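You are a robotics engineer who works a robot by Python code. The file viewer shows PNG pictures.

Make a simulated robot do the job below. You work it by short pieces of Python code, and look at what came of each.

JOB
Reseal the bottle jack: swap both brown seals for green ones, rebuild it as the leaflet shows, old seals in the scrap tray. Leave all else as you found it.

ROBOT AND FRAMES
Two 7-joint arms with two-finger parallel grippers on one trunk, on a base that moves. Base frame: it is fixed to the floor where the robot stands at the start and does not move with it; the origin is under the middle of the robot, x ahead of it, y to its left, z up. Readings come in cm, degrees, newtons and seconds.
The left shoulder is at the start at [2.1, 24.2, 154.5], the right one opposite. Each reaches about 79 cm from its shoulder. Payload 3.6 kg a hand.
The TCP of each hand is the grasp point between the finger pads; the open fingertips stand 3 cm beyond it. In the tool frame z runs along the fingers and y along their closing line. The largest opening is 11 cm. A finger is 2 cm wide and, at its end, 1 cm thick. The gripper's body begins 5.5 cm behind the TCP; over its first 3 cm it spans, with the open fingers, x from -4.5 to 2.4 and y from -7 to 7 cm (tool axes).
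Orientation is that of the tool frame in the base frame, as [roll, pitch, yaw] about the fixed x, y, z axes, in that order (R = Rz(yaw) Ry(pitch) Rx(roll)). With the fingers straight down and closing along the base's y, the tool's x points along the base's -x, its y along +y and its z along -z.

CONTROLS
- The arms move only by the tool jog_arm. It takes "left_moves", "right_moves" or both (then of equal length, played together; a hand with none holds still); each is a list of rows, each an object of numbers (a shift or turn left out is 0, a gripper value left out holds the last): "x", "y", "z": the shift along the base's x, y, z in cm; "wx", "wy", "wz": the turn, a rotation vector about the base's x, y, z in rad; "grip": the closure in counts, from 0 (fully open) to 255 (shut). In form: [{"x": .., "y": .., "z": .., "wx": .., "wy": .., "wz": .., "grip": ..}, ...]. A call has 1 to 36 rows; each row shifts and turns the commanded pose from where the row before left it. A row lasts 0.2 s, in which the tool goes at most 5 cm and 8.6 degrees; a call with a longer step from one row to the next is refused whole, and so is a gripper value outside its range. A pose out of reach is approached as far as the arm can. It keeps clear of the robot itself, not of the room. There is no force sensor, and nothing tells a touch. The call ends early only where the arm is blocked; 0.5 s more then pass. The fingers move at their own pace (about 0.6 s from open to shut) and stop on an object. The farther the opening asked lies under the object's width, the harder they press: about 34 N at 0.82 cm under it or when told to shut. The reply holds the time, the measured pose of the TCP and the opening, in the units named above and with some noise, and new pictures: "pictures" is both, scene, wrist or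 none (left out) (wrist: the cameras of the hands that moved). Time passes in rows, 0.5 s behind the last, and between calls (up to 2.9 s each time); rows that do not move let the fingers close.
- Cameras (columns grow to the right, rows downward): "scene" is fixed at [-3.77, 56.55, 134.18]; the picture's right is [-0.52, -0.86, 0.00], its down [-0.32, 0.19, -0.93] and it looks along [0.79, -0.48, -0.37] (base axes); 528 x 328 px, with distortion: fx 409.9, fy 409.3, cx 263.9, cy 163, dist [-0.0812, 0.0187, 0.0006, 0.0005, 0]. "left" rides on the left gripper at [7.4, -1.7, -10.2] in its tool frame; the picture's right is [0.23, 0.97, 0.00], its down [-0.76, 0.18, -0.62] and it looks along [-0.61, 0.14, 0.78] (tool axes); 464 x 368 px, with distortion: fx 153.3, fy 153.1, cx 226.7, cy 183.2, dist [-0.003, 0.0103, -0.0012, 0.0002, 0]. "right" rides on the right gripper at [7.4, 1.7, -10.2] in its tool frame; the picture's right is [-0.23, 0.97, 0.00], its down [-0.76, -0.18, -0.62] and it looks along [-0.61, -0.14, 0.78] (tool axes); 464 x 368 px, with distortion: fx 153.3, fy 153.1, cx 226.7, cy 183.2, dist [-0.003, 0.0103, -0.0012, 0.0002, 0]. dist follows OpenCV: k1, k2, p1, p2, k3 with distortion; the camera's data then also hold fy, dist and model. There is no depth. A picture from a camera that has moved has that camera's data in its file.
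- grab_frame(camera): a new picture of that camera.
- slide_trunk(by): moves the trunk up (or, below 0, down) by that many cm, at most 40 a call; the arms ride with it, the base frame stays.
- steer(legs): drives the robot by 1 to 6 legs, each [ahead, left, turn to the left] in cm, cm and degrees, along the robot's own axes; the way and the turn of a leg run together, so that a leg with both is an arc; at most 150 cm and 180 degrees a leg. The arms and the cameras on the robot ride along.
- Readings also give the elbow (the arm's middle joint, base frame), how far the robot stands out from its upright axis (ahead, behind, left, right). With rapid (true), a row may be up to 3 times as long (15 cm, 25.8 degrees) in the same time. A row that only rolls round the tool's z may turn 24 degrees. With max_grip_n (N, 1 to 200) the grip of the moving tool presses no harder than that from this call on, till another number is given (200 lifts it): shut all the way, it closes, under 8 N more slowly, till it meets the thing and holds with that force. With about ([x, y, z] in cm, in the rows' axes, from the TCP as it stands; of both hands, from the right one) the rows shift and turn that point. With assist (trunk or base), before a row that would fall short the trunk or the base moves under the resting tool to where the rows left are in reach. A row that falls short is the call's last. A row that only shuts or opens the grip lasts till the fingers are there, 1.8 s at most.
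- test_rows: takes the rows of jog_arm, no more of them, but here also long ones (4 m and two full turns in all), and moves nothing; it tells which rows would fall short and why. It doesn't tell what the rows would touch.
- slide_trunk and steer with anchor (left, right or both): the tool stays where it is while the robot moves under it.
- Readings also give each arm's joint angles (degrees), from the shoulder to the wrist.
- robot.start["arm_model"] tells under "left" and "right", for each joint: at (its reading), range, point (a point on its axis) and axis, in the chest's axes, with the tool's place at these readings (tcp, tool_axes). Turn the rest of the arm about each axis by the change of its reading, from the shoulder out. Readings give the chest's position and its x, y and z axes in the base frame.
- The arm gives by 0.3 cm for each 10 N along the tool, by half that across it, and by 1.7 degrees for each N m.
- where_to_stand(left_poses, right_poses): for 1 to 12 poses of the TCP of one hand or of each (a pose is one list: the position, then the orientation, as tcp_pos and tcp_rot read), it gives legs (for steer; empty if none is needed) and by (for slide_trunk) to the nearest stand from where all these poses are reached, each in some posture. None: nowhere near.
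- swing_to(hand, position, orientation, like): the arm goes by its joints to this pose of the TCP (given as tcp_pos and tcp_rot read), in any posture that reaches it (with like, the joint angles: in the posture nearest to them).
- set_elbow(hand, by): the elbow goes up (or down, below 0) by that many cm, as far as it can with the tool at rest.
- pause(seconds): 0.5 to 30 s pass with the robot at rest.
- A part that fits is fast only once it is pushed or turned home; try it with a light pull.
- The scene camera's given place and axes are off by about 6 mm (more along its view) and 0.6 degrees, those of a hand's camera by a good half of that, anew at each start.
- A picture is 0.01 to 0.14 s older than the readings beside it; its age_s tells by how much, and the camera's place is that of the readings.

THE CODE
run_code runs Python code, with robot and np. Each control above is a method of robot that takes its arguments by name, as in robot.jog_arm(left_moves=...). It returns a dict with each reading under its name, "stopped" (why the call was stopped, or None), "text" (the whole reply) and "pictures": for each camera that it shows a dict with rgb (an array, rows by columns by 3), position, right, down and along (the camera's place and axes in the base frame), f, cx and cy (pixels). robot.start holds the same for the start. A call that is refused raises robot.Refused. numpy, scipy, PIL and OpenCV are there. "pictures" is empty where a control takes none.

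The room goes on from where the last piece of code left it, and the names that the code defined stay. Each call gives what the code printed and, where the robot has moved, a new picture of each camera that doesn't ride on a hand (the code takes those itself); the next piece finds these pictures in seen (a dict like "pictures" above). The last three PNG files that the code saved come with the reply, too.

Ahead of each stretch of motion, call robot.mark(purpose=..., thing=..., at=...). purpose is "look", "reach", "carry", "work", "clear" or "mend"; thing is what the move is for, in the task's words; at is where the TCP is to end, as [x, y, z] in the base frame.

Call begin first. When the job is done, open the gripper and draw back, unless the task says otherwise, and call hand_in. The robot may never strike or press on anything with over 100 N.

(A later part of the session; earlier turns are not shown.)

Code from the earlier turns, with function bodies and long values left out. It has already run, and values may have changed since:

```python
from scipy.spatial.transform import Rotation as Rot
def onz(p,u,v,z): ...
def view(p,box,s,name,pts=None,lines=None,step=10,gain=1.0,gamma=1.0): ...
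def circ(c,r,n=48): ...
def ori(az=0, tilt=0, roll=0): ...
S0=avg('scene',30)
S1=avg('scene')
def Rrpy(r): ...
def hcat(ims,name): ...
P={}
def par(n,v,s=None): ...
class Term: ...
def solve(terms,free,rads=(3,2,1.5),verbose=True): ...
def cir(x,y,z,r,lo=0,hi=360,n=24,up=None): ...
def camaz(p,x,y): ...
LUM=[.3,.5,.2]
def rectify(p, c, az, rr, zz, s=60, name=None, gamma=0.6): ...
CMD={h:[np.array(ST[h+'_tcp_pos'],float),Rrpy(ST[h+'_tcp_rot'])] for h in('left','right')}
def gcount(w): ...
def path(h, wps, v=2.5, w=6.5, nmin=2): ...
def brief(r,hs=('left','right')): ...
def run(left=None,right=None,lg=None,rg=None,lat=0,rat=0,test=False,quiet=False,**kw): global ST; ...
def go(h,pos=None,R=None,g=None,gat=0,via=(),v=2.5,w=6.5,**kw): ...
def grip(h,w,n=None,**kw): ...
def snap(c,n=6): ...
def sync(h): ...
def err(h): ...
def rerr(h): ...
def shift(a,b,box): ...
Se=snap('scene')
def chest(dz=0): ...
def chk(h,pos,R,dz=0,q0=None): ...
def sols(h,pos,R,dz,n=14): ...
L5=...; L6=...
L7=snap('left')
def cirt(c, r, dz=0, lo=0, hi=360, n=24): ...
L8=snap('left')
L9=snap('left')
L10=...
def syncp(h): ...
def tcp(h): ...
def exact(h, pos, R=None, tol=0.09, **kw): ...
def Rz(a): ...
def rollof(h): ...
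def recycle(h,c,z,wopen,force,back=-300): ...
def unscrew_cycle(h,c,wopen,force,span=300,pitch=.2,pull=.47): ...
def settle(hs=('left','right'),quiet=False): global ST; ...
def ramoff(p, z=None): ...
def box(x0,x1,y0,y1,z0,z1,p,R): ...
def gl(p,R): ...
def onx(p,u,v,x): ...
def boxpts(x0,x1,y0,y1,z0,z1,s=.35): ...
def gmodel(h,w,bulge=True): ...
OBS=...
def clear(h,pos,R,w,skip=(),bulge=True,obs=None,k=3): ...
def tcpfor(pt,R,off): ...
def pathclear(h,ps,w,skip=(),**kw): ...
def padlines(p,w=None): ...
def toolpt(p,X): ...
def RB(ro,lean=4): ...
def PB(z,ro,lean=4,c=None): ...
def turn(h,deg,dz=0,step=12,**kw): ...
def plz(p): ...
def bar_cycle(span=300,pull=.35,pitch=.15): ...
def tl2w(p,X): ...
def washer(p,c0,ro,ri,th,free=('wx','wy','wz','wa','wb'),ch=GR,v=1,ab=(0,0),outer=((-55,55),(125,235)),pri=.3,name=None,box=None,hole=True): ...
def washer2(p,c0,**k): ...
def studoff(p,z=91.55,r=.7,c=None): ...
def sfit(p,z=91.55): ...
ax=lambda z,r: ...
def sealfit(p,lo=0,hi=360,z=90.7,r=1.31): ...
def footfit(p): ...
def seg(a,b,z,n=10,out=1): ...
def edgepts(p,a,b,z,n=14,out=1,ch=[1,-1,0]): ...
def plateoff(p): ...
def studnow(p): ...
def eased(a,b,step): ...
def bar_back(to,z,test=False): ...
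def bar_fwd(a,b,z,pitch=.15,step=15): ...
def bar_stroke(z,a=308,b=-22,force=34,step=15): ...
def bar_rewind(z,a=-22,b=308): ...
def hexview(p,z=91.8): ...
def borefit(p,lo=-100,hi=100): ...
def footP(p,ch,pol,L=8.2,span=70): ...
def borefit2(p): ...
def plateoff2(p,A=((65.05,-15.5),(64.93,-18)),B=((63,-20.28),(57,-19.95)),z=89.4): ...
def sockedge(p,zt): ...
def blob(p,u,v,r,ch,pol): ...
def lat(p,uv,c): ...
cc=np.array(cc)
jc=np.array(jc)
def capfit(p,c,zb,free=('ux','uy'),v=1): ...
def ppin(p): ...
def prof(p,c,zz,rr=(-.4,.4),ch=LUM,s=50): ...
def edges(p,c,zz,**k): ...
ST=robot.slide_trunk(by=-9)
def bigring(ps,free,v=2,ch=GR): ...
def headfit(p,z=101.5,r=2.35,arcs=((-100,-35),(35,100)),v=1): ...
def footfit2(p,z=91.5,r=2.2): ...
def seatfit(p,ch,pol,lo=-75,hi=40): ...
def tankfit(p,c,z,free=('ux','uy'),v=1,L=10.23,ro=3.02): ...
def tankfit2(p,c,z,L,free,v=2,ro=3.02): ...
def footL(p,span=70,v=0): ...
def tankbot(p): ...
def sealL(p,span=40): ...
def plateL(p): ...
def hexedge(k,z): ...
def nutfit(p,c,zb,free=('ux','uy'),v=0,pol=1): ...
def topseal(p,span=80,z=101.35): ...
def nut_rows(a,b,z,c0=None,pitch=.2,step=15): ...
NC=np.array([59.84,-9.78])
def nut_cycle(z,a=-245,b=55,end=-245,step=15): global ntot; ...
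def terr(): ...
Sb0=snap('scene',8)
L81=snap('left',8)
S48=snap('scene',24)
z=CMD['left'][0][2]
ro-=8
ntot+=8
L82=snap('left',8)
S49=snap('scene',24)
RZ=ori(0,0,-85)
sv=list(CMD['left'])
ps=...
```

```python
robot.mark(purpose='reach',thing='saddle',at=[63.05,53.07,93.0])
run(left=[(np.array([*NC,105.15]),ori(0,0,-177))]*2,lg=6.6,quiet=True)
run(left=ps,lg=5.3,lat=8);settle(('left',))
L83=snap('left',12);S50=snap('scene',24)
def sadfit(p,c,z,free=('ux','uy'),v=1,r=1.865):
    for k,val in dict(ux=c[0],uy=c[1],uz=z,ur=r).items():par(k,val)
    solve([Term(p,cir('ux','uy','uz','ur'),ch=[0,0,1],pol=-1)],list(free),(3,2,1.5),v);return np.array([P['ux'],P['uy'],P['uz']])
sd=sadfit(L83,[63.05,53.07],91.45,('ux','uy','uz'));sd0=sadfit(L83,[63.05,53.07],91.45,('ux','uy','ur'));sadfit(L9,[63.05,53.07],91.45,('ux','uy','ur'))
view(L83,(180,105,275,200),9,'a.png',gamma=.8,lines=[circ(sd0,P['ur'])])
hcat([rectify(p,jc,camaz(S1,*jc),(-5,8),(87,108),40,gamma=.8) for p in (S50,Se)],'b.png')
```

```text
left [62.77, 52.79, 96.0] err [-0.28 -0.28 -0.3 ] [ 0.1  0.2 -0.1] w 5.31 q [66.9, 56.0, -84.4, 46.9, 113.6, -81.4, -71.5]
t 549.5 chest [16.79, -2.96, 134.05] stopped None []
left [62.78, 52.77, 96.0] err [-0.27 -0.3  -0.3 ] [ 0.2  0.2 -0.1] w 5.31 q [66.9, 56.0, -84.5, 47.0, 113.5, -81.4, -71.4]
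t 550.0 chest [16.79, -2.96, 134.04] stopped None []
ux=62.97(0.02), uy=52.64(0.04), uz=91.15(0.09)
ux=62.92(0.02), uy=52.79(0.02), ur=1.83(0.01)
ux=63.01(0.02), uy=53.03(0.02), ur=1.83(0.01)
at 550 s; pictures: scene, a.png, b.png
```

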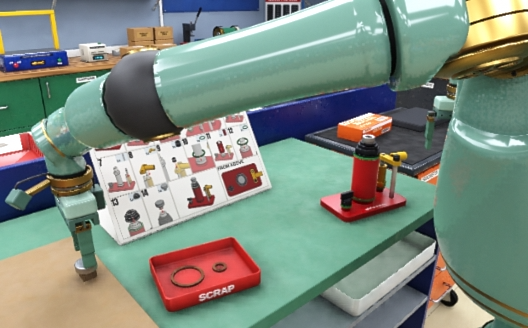

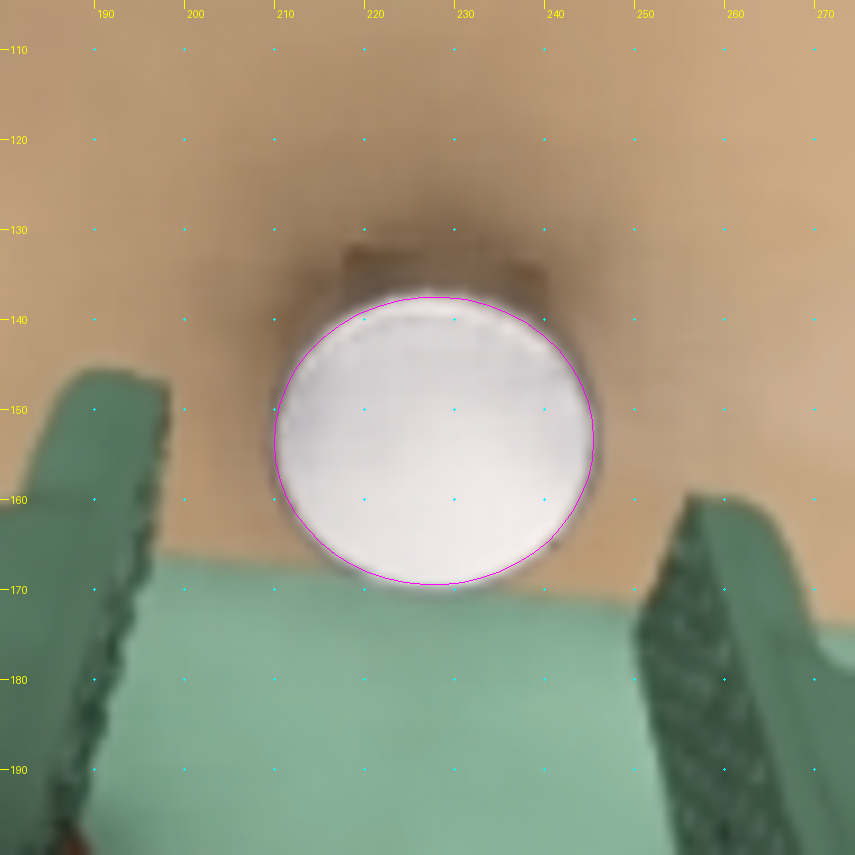

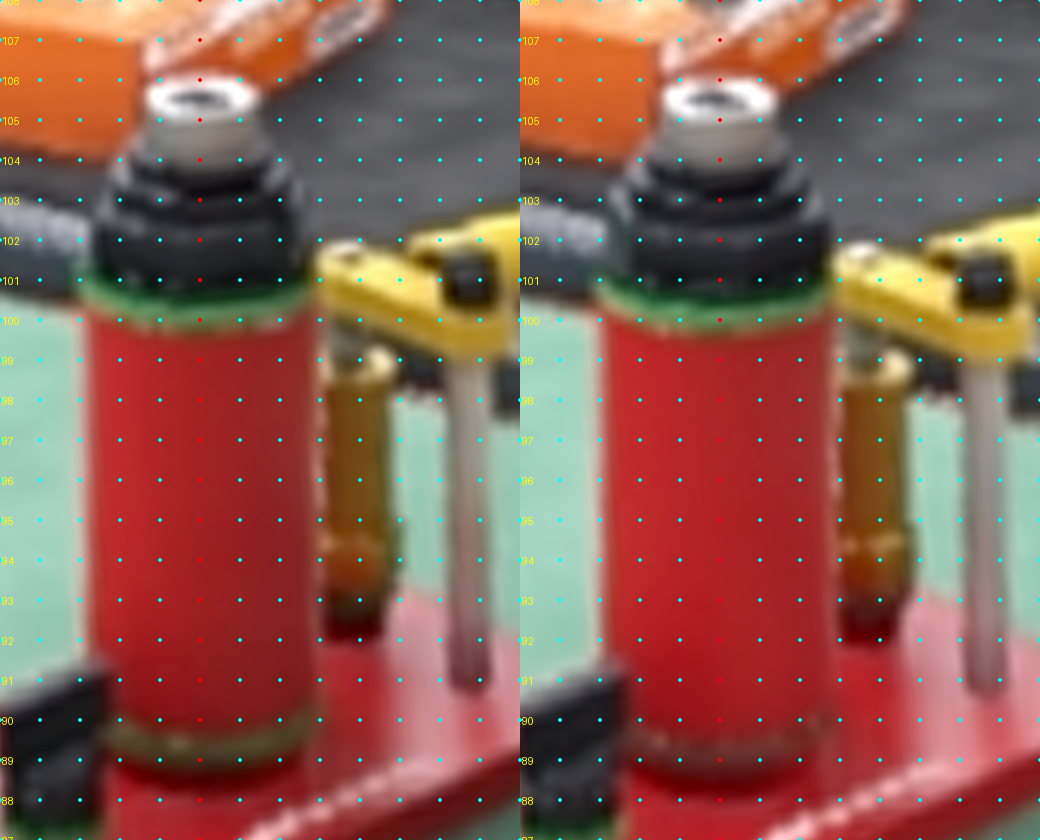

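```python
go('left',[63.17,53.07,93.25],RZ,v=1.2)
L84=snap('left',8);s84=sadfit(L84,sd0,91.45,('ux','uy','ur'));print(toolpt(L84,s84))
if np.abs(toolpt(L84,s84)[:2]).max()<.3:
    grip('left',0,25)
    L85=snap('left',10)
    robot.mark(purpose='carry',thing='saddle',at=[59.87,-9.85,108.35])
    go('left',CMD['left'][0]+[0,0,3.5],RZ,v=1.2)
    L86=snap('left',12);S51=snap('scene',20)
    hcat([view(p,(195,130,260,200),8,None,gamma=.8) for p in (L84,L85,L86)],'a.png')
    view(S51,(60,220,115,285),12,'b.png',gamma=.8)
    for p in (L85,L86):
        c=tl2w(p,toolpt(L84,s84));s=sadfit(p,c,c[2],('ux','uy','ur'));print(toolpt(p,s))
```

```text
left [63.08, 52.95, 92.96] err [-0.09 -0.12 -0.29] [ 0.1  0.2 -0.1] w 5.31 q [63.7, 51.1, -83.1, 38.2, 113.4, -78.2, -77.2]
t 551.1 chest [16.78, -2.96, 134.04] stopped None []
ux=63.11(0.01), uy=52.78(0.01), ur=1.84(0.01)
[-0.1762738   0.02469846  1.50961763]
left [62.96, 52.97, 93.16] err [-0.21 -0.1  -0.09] [ 0.1  0.2 -0.1] w 3.7 q [63.7, 50.9, -83.0, 37.7, 113.5, -78.2, -77.4]
t 552.5 chest [16.79, -2.98, 134.05] stopped None []
left [63.11, 53.05, 96.56] err [-0.06 -0.02 -0.19] [ 0.2  0.2 -0.1] w 3.7 q [66.7, 55.8, -82.8, 46.4, 113.0, -82.7, -71.4]
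t 553.6 chest [16.81, -2.96, 134.04] stopped None []
ux=62.99(0.02), uy=52.78(0.01), ur=1.84(0.01)
[-0.19245909  0.01923511  1.50960845]
ux=63.14(0.01), uy=52.87(0.01), ur=1.83(0.01)
[-0.18451815  0.02342043  1.50959331]
at 554 s; pictures: scene, a.png, b.png
```

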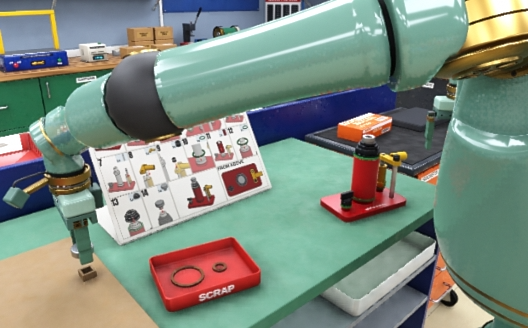

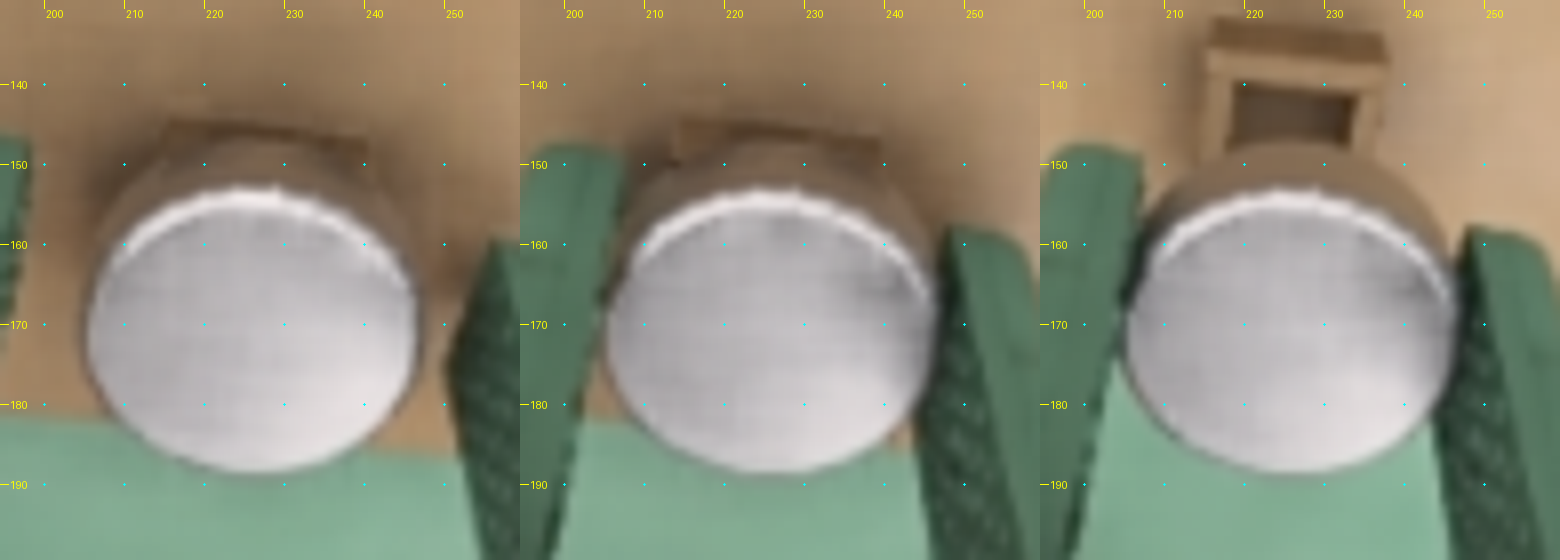

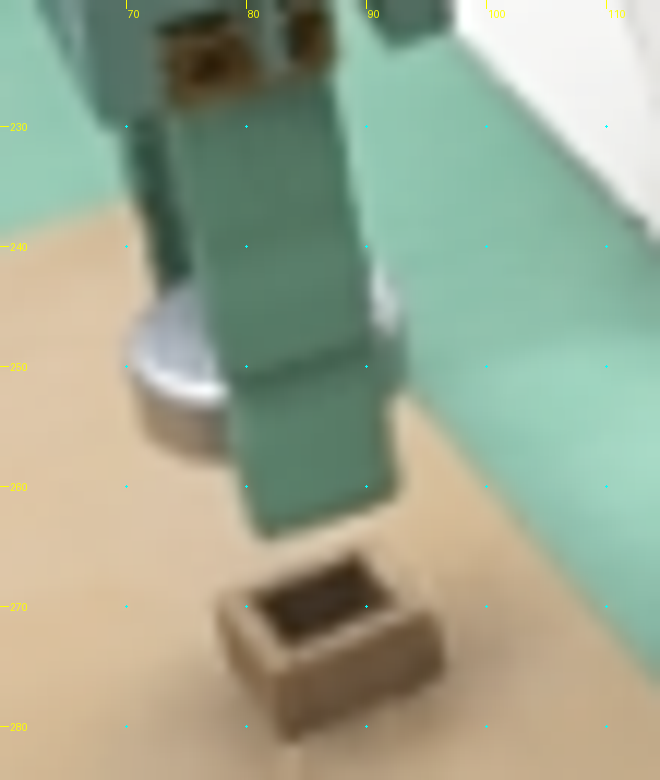

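```python
OS=np.array([-.185,.02,1.53])
tg=tcpfor([*jc,110.6],RZ,OS);print(tg)
ps=path('left',[([62.5,42,103],RZ),([60.5,5,112.3],RZ),(tg,RZ)],v=4)
t=run(left=ps+[(tg-[0,0,4],RZ)],test=True)
if 'every row' in t:
    run(left=ps);settle(('left',))
    L87=snap('left',12);S52=snap('scene',24)
    view(L87,(185,100,270,200),9,'a.png',gamma=.7,lines=[circ(tl2w(L87,OS),1.84),circ([*jc,105.62],1.39),circ([*jc,101.35],2.95),circ([*jc,104.2],1.8)])
    hcat([rectify(p,jc,camaz(S1,*jc),(-4.5,4.5),(101,113),70,gamma=.8) for p in (S52,)],'b.png')
```

```text
[ 59.83111746  -9.65023164 112.13      ]
20 rows: every row is in reach
left [59.82, -9.77, 112.0] err [-0.01 -0.12 -0.13] [ 0.2  0.2 -0.1] w 3.7 q [91.9, -1.8, -95.0, 73.9, 122.9, -102.9, 22.8]
t 557.9 chest [16.78, -3.02, 134.06] stopped None []
left [59.81, -9.75, 112.0] err [-0.02 -0.1  -0.13] [ 0.2  0.2 -0.1] w 3.7 q [91.9, -1.7, -94.9, 74.0, 122.9, -102.9, 22.8]
t 558.4 chest [16.78, -3.03, 134.06] stopped None []
at 558 s; pictures: scene, a.png, b.png
```

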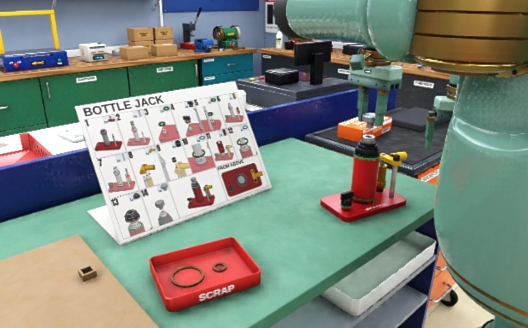

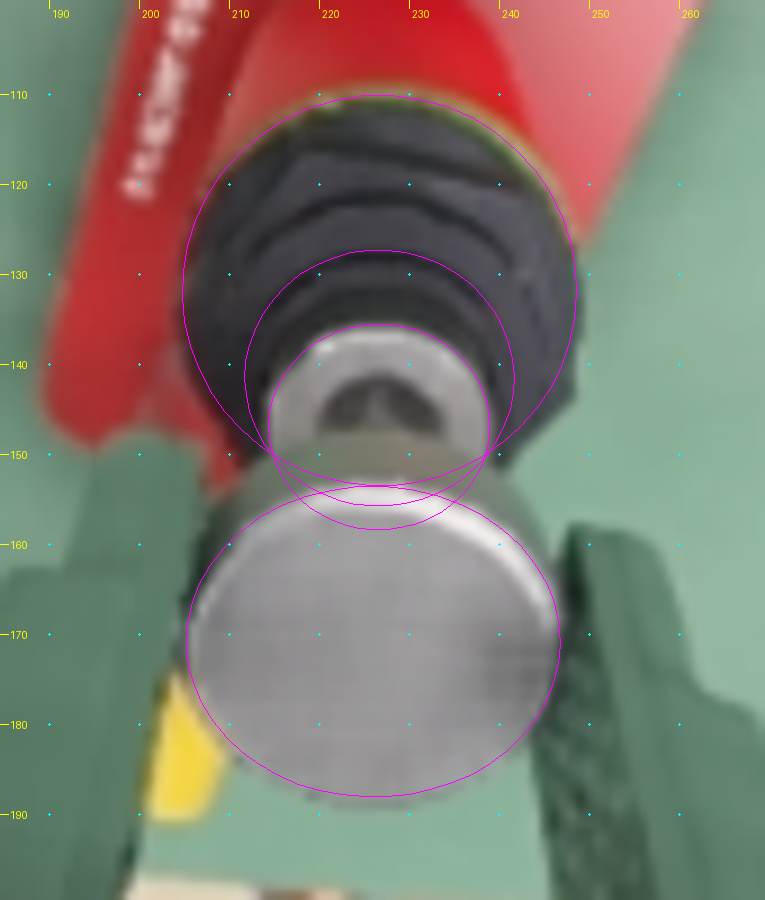

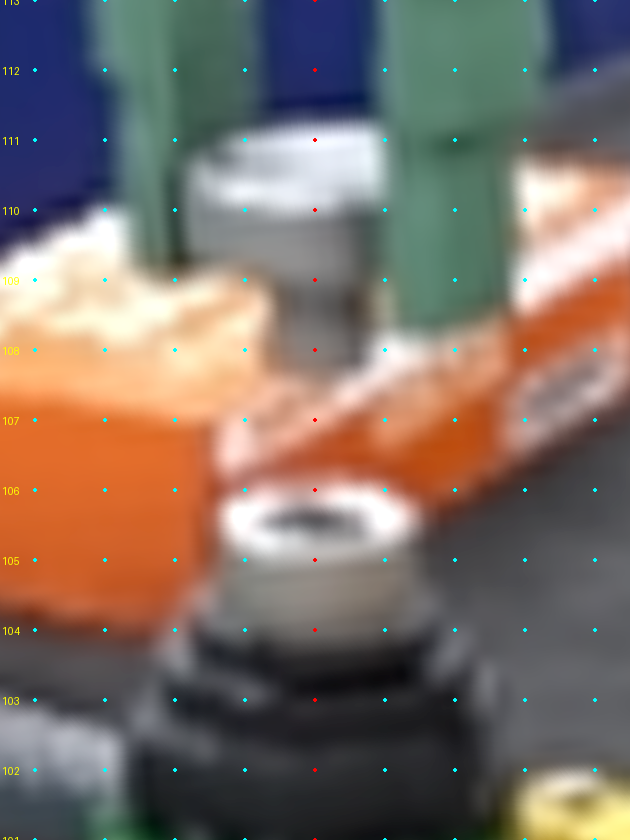

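```python
def ramarc(p,span=85,hole=True):
    par('ux',jc[0]);par('uy',jc[1]);par('uz',105.62);a=camaz(p,*jc)
    T=[Term(p,cir('ux','uy','uz',1.39,a-span,a+span,16),ch=LUM,pol=-1)]
    if hole:T.append(Term(p,cir('ux','uy','uz',.82,a-span,a+span,12),ch=LUM,pol=1))
    solve(T,['ux','uy'],(2.5,2,1.5),0);return np.array([P['ux'],P['uy']])
r87=ramarc(L87);c=tl2w(L87,OS);s87=sadfit(L87,c,c[2],('ux','uy','ur'),r=1.86) ;print(r87,ramarc(L87,hole=False),c,topseal(L87,60))
d=r87-c[:2];cc_=CMD['left'][0]+np.r_[d,0]
go('left',[cc_[0],cc_[1],110.35],RZ,v=.8);settle(('left',))
L88=snap('left',12);S53=snap('scene',30)
print(ramarc(L88,45,False),tl2w(L88,OS),topseal(L88,60))
view(L88,(185,100,270,200),9,'a.png',gamma=.7,lines=[circ(tl2w(L88,OS),1.84),circ([*ramarc(L88,45,False),105.62],1.39)])
hcat([rectify(p,jc,camaz(S1,*jc),(-4.5,4.5),(101,113),70,gamma=.8) for p in (S53,)],'b.png')
```

```text
ux=59.85(0.01), uy=-9.93(0.01), ur=1.84(0.01)
[59.88227656 -9.87134351] [59.86928294 -9.85996001] [ 59.83995144  -9.92774923 110.46930306] [59.89567548 -9.69443302]
left [59.72, -9.68, 110.3] err [-0.15 -0.09 -0.05] [ 0.2  0.2 -0.1] w 3.7 q [89.9, -1.6, -95.6, 73.8, 120.5, -101.4, 22.1]
t 559.6 chest [16.79, -3.03, 134.06] stopped None []
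left [59.71, -9.7, 110.3] err [-0.16 -0.11 -0.05] [ 0.2  0.2 -0.1] w 3.7 q [89.9, -1.6, -95.6, 73.8, 120.5, -101.4, 22.1]
t 560.1 chest [16.78, -3.03, 134.06] stopped None []
[59.88608045 -9.91484217] [ 59.73995144  -9.87774923 108.76930306] [59.85975099 -9.69459478]
at 560 s; pictures: scene, a.png, b.png
```

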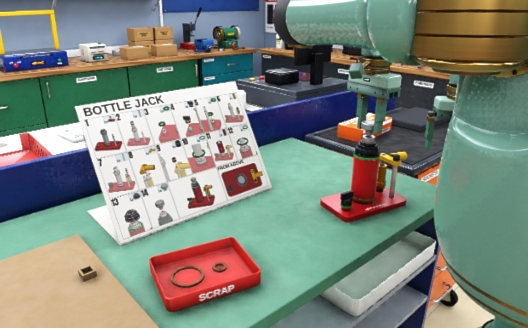

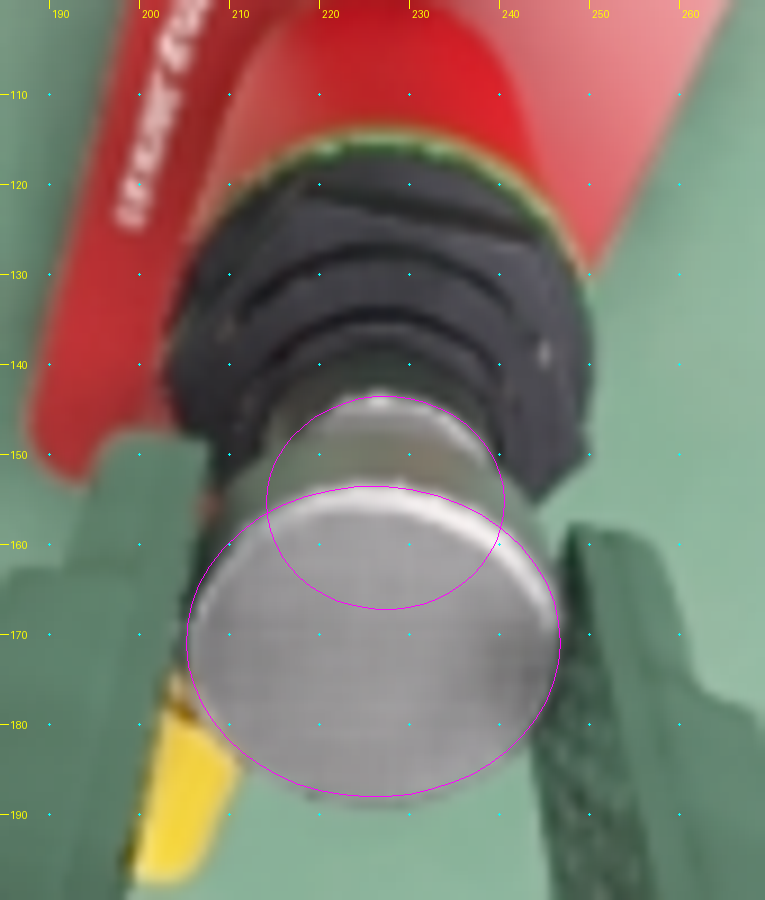

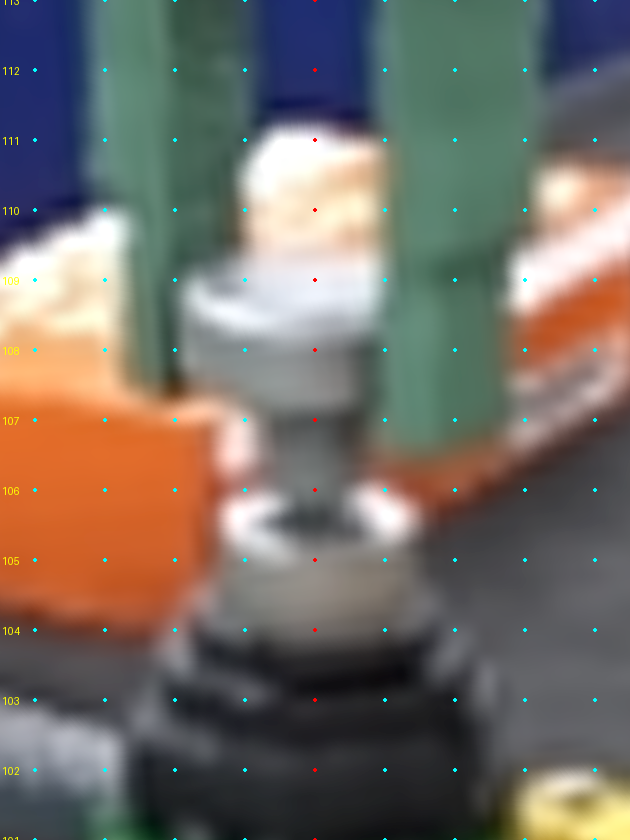

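```python
robot.mark(purpose='work',thing='saddle',at=[59.85,-9.7,108.3])
c=CMD['left'][0]+[.1,-.06,0]
go('left',[c[0],c[1],109.5],RZ,via=[([c[0],c[1],110.2],RZ)],v=.25)
L89=snap('left',8);c2=tl2w(L89,OS);s=sadfit(L89,c2,c2[2],('ux','uy','ur'));o=toolpt(L89,s);print(o)
e=tcp('left')[2]-109.5
if e<.15 and abs(o[0]-OS[0])<.06:
    go('left',[c[0],c[1],108.05],RZ,v=.4)
L90=snap('left',10);S54=snap('scene',30)
hcat([view(p,(195,115,260,200),8,None,gamma=.8) for p in (L89,L90)],'a.png')
hcat([rectify(p,jc,camaz(S1,*jc),(-4.5,4.5),(101,111),70,gamma=.8) for p in (S54,S1)],'b.png')
```

```text
left [59.88, -9.84, 109.36] err [-0.09 -0.19 -0.14] [ 0.2  0.3 -0.1] w 3.7 q [88.8, -2.1, -95.8, 72.7, 119.4, -100.8, 21.2]
t 561.5 chest [16.77, -3.04, 134.06] stopped None []
ux=59.92(0.01), uy=-10.03(0.02), ur=1.83(0.01)
[-0.1945503   0.02813986  1.52992404]
left [59.85, -9.74, 108.28] err [-0.12 -0.09  0.23] [ 0.2  0.2 -0.1] w 3.7 q [87.5, -2.3, -96.2, 72.2, 117.8, -99.8, 20.7]
t 562.7 chest [16.83, -3.06, 134.19] stopped None []
at 563 s; pictures: scene, a.png, b.png
```

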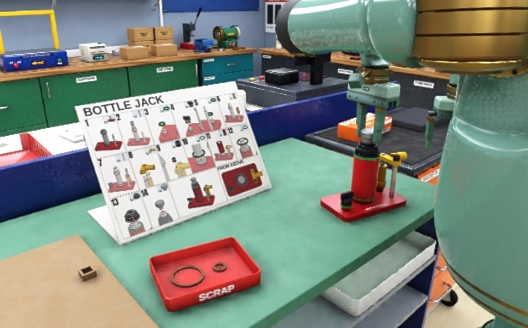

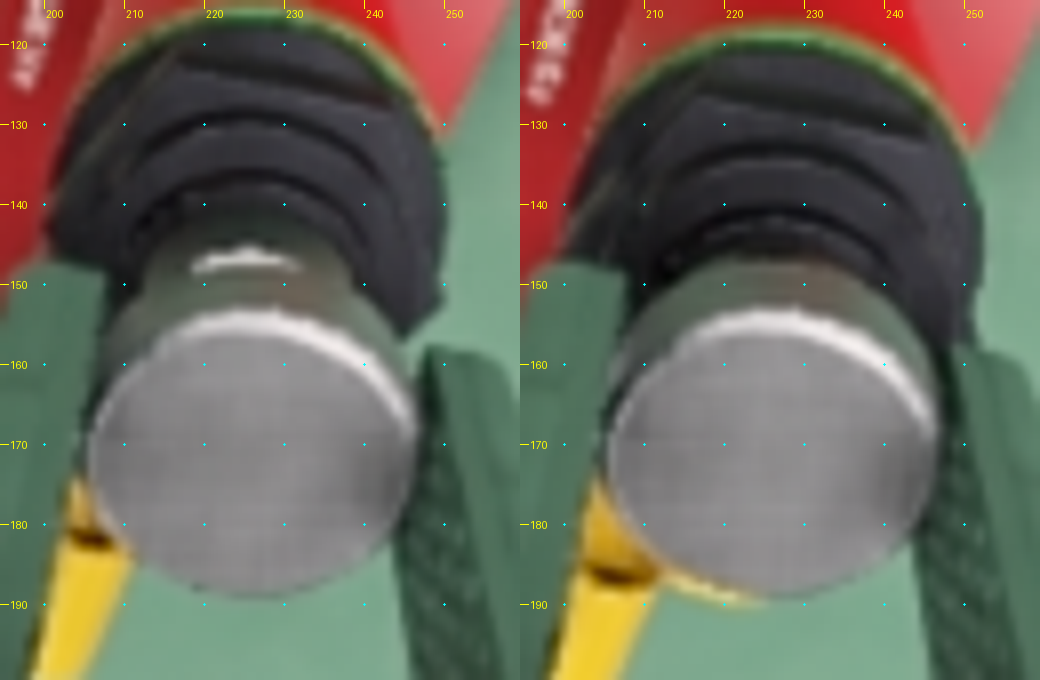

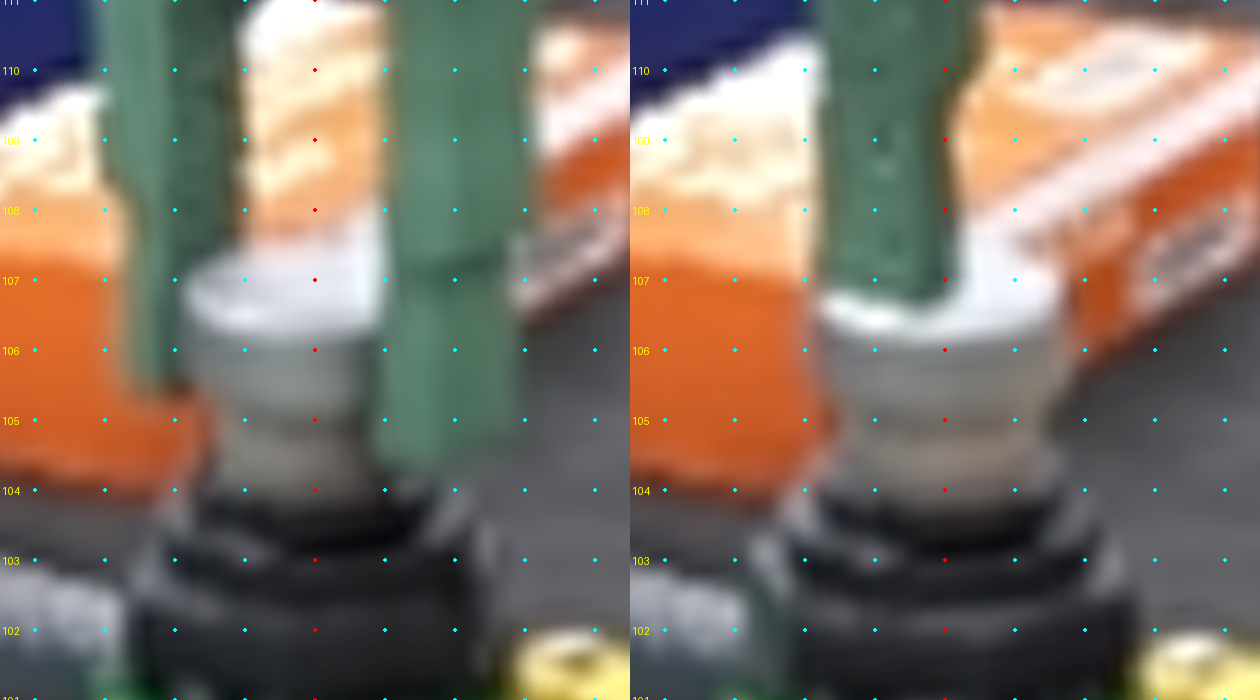

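```python
robot.mark(purpose='clear',thing='saddle',at=[54,22,113])
run(left=[(np.array([59.92,-9.68,108.25]),RZ)]*2,lg=6.0,quiet=True)
ps=path('left',[([59.9,-9.3,112],RZ),([58,4,113.5],RZ),([54,22,113],RZ)],v=3.5)
t=run(left=ps,test=True)
if 'every row' in t:
    run(left=ps,lg=11,lat=3)
    SF=snap('scene',30);LF=snap('left',10);RF=snap('right',10)
    hcat([view(p,(312,120,422,228),7,None,gamma=.8,step=20) for p in (SF,S0)],'a.png')
    view(SF,(0,0,528,328),2,'b.png',step=40,gamma=.85)
    view(S0,(0,0,528,328),2,'c.png',step=40,gamma=.85)
```

```text
12 rows: every row is in reach
left [53.9, 21.79, 112.89] err [-0.1  -0.21 -0.11] [ 0.  -0.1 -0.1] w 10.97 q [93.3, 57.8, -95.0, 120.2, 120.7, -103.9, 10.0]
t 565.9 chest [16.73, -2.99, 134.06] stopped None []
at 566 s; pictures: scene, a.png, b.png, c.png
```

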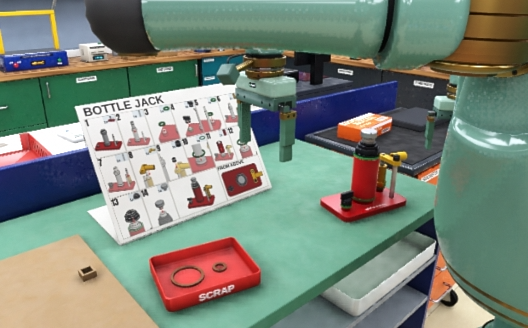

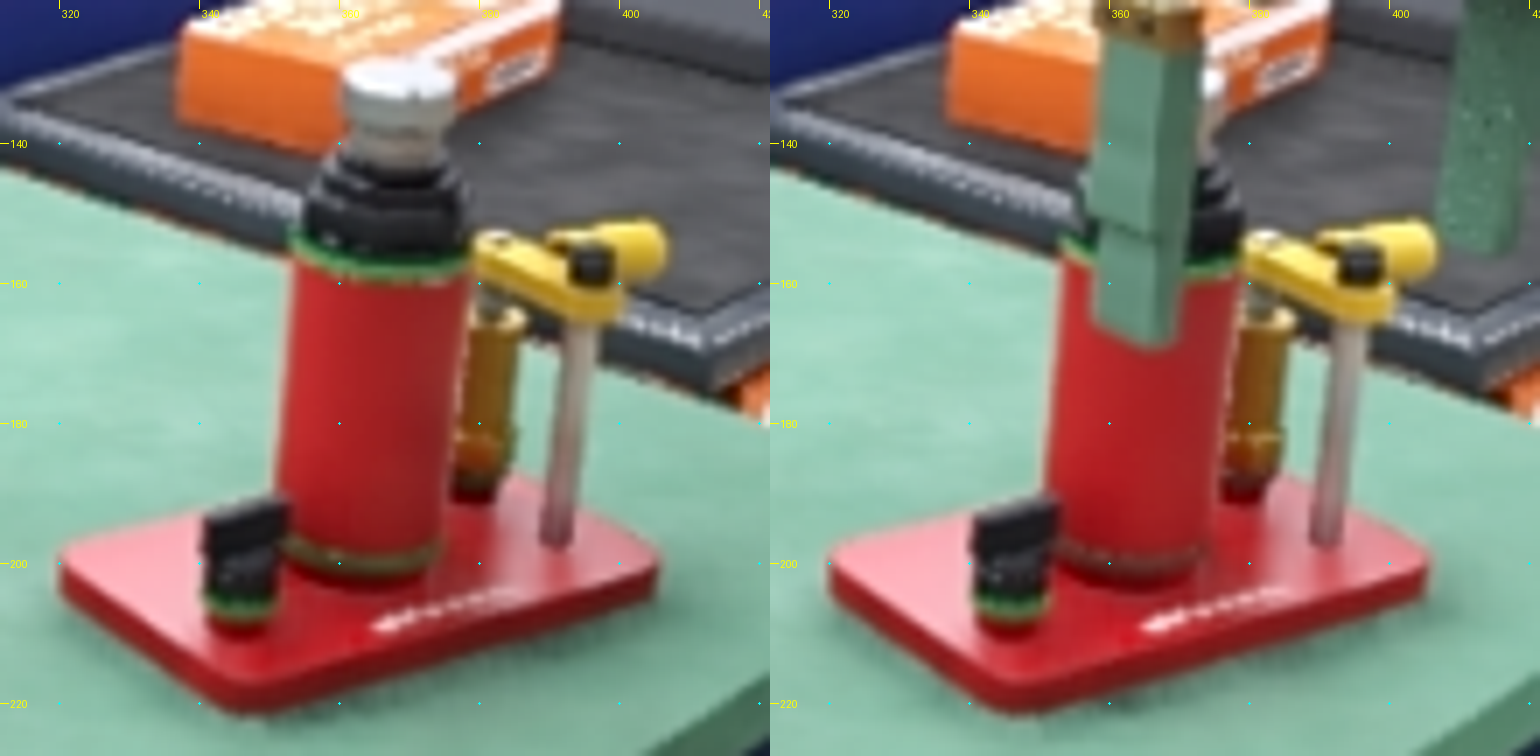

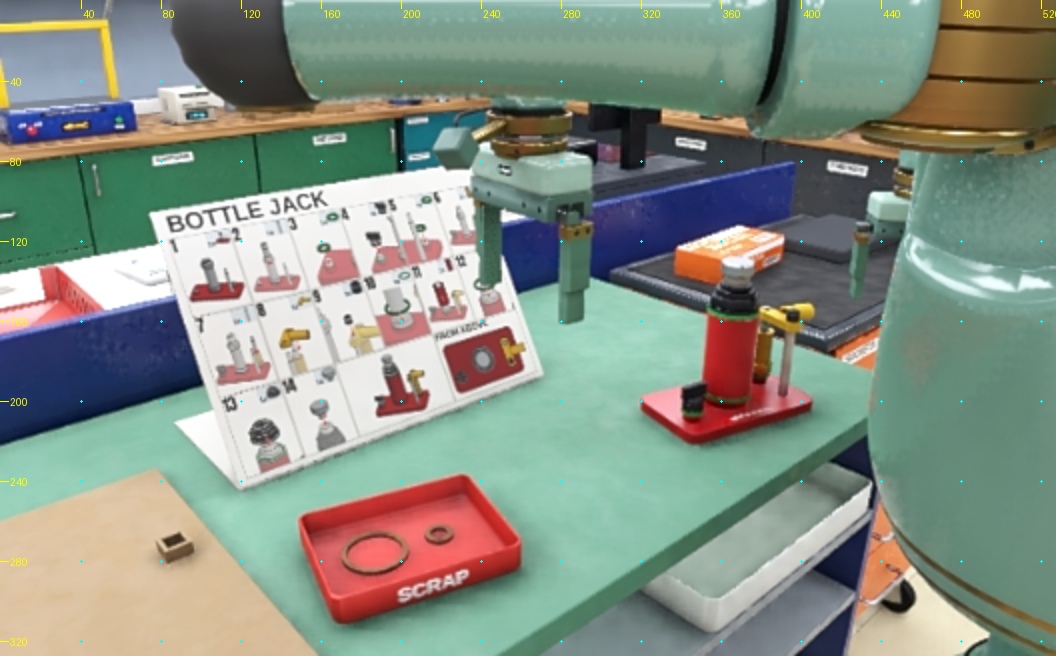

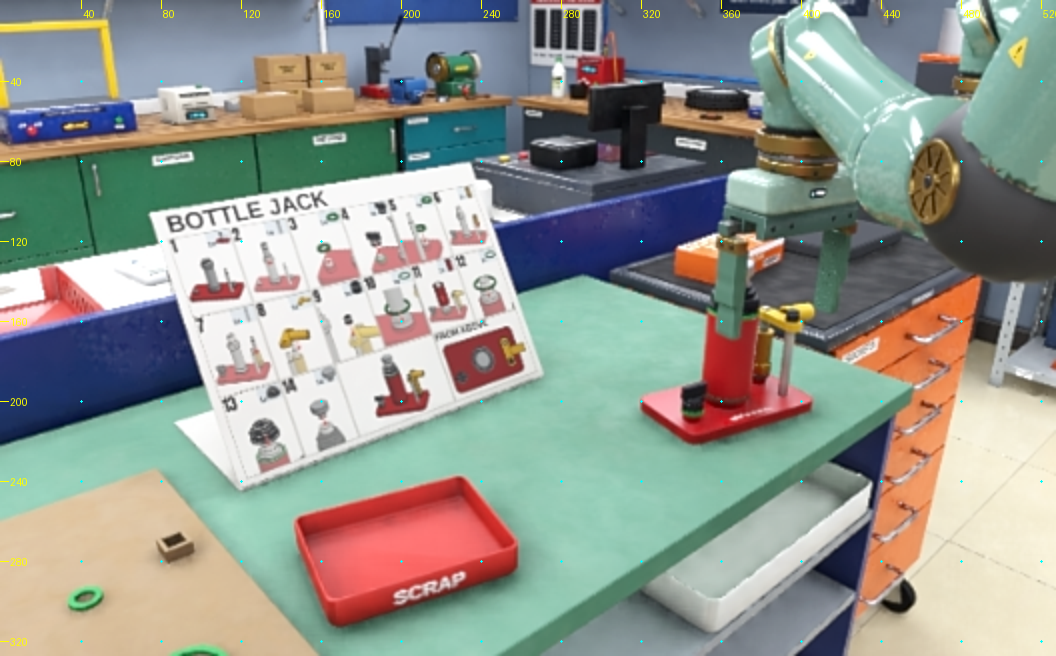

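```python
for n in ('SF','S31','S8','Se'):
    p=globals()[n];print(n,'cap',edges(p,cc,(98.5,101.2),ch=[1,0,0]),'socket',edges(p,cc,(97.2,98.6),ch=[1,0,-1])[1],'nut',edges(p,jc,(103,104.6),rr=(.1,.7))[1])
print('saddle',[edges(p,jc,(105.6,106.8),rr=(.3,1.2))[1] for p in (SF,S1)])
s,_=shift(S0,SF,(142,232,266,316));print('tray px',s,np.linalg.norm(onz(SF,205+s[0],275+s[1],90)-onz(SF,205,275,90)).round(2))
print('jack px',shift(S0,SF,(318,188,362,222)))
view(RF,(0,0,464,368),2,'a.png',step=40,gamma=.7)
view(LF,(0,0,464,368),2,'b.png',step=40,gamma=.7)
```

```text
SF cap [101.144, 100.754] socket 97.884 nut 103.79
S31 cap [99.081, 100.755] socket 97.896 nut 104.37
S8 cap [99.016, 100.756] socket 97.884 nut 103.021
Se cap [99.006, 100.681] socket 97.818 nut 103.778
saddle [106.333, 106.245]
tray px [ 1.83 -0.98] 0.4
jack px (array([ 0.02, -0.06], dtype=float32), 0.994)
at 566 s; pictures: a.png, b.png
```

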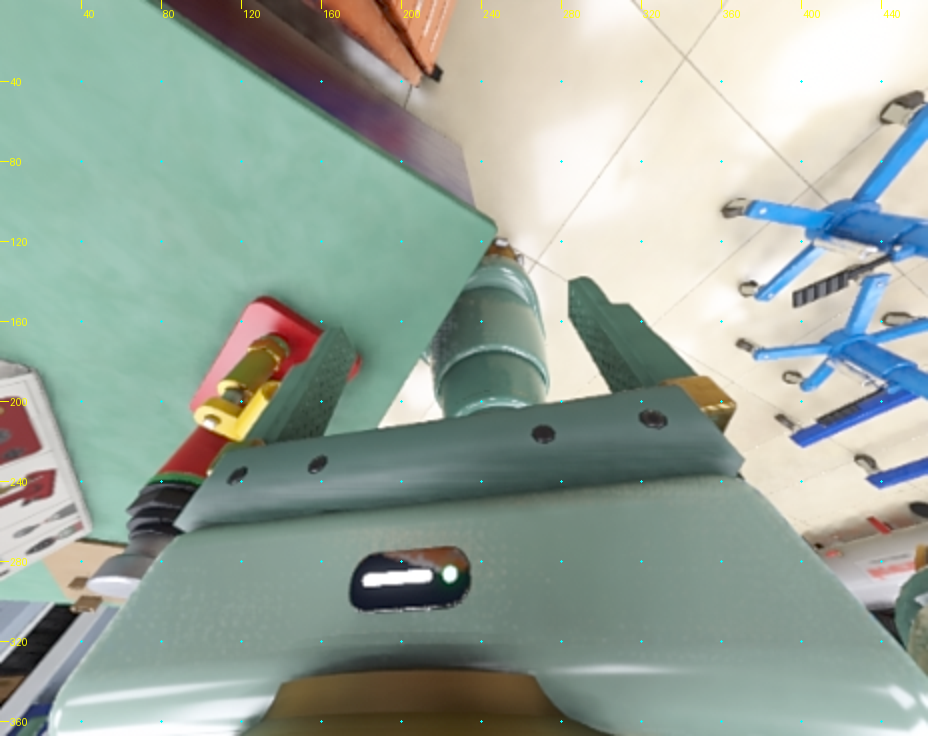

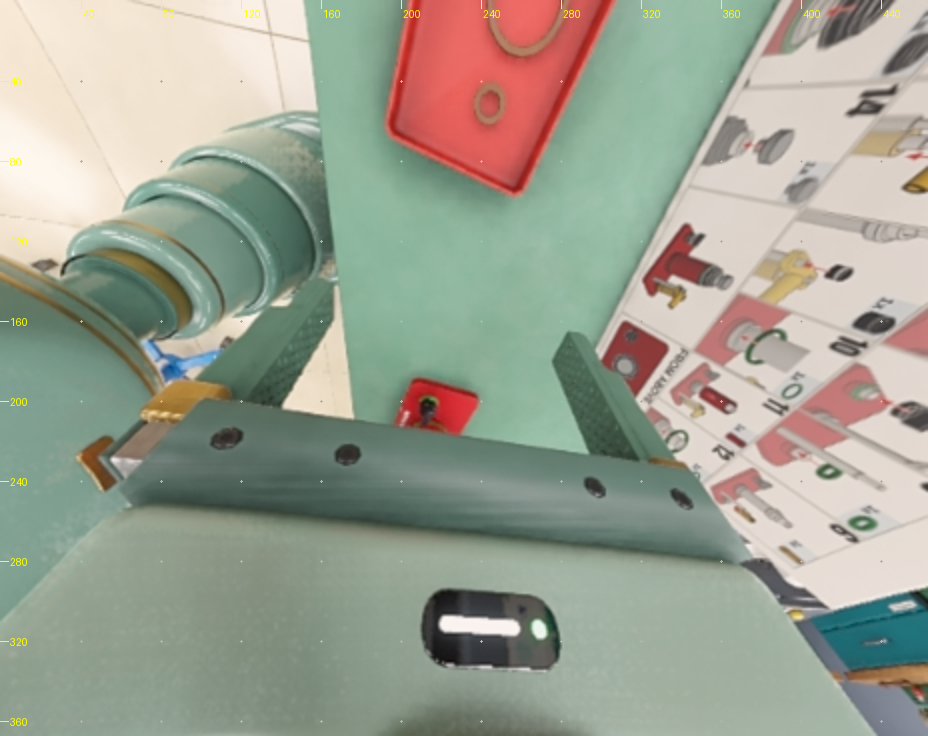

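Request:
hand_in()

```text
Handed in.
```

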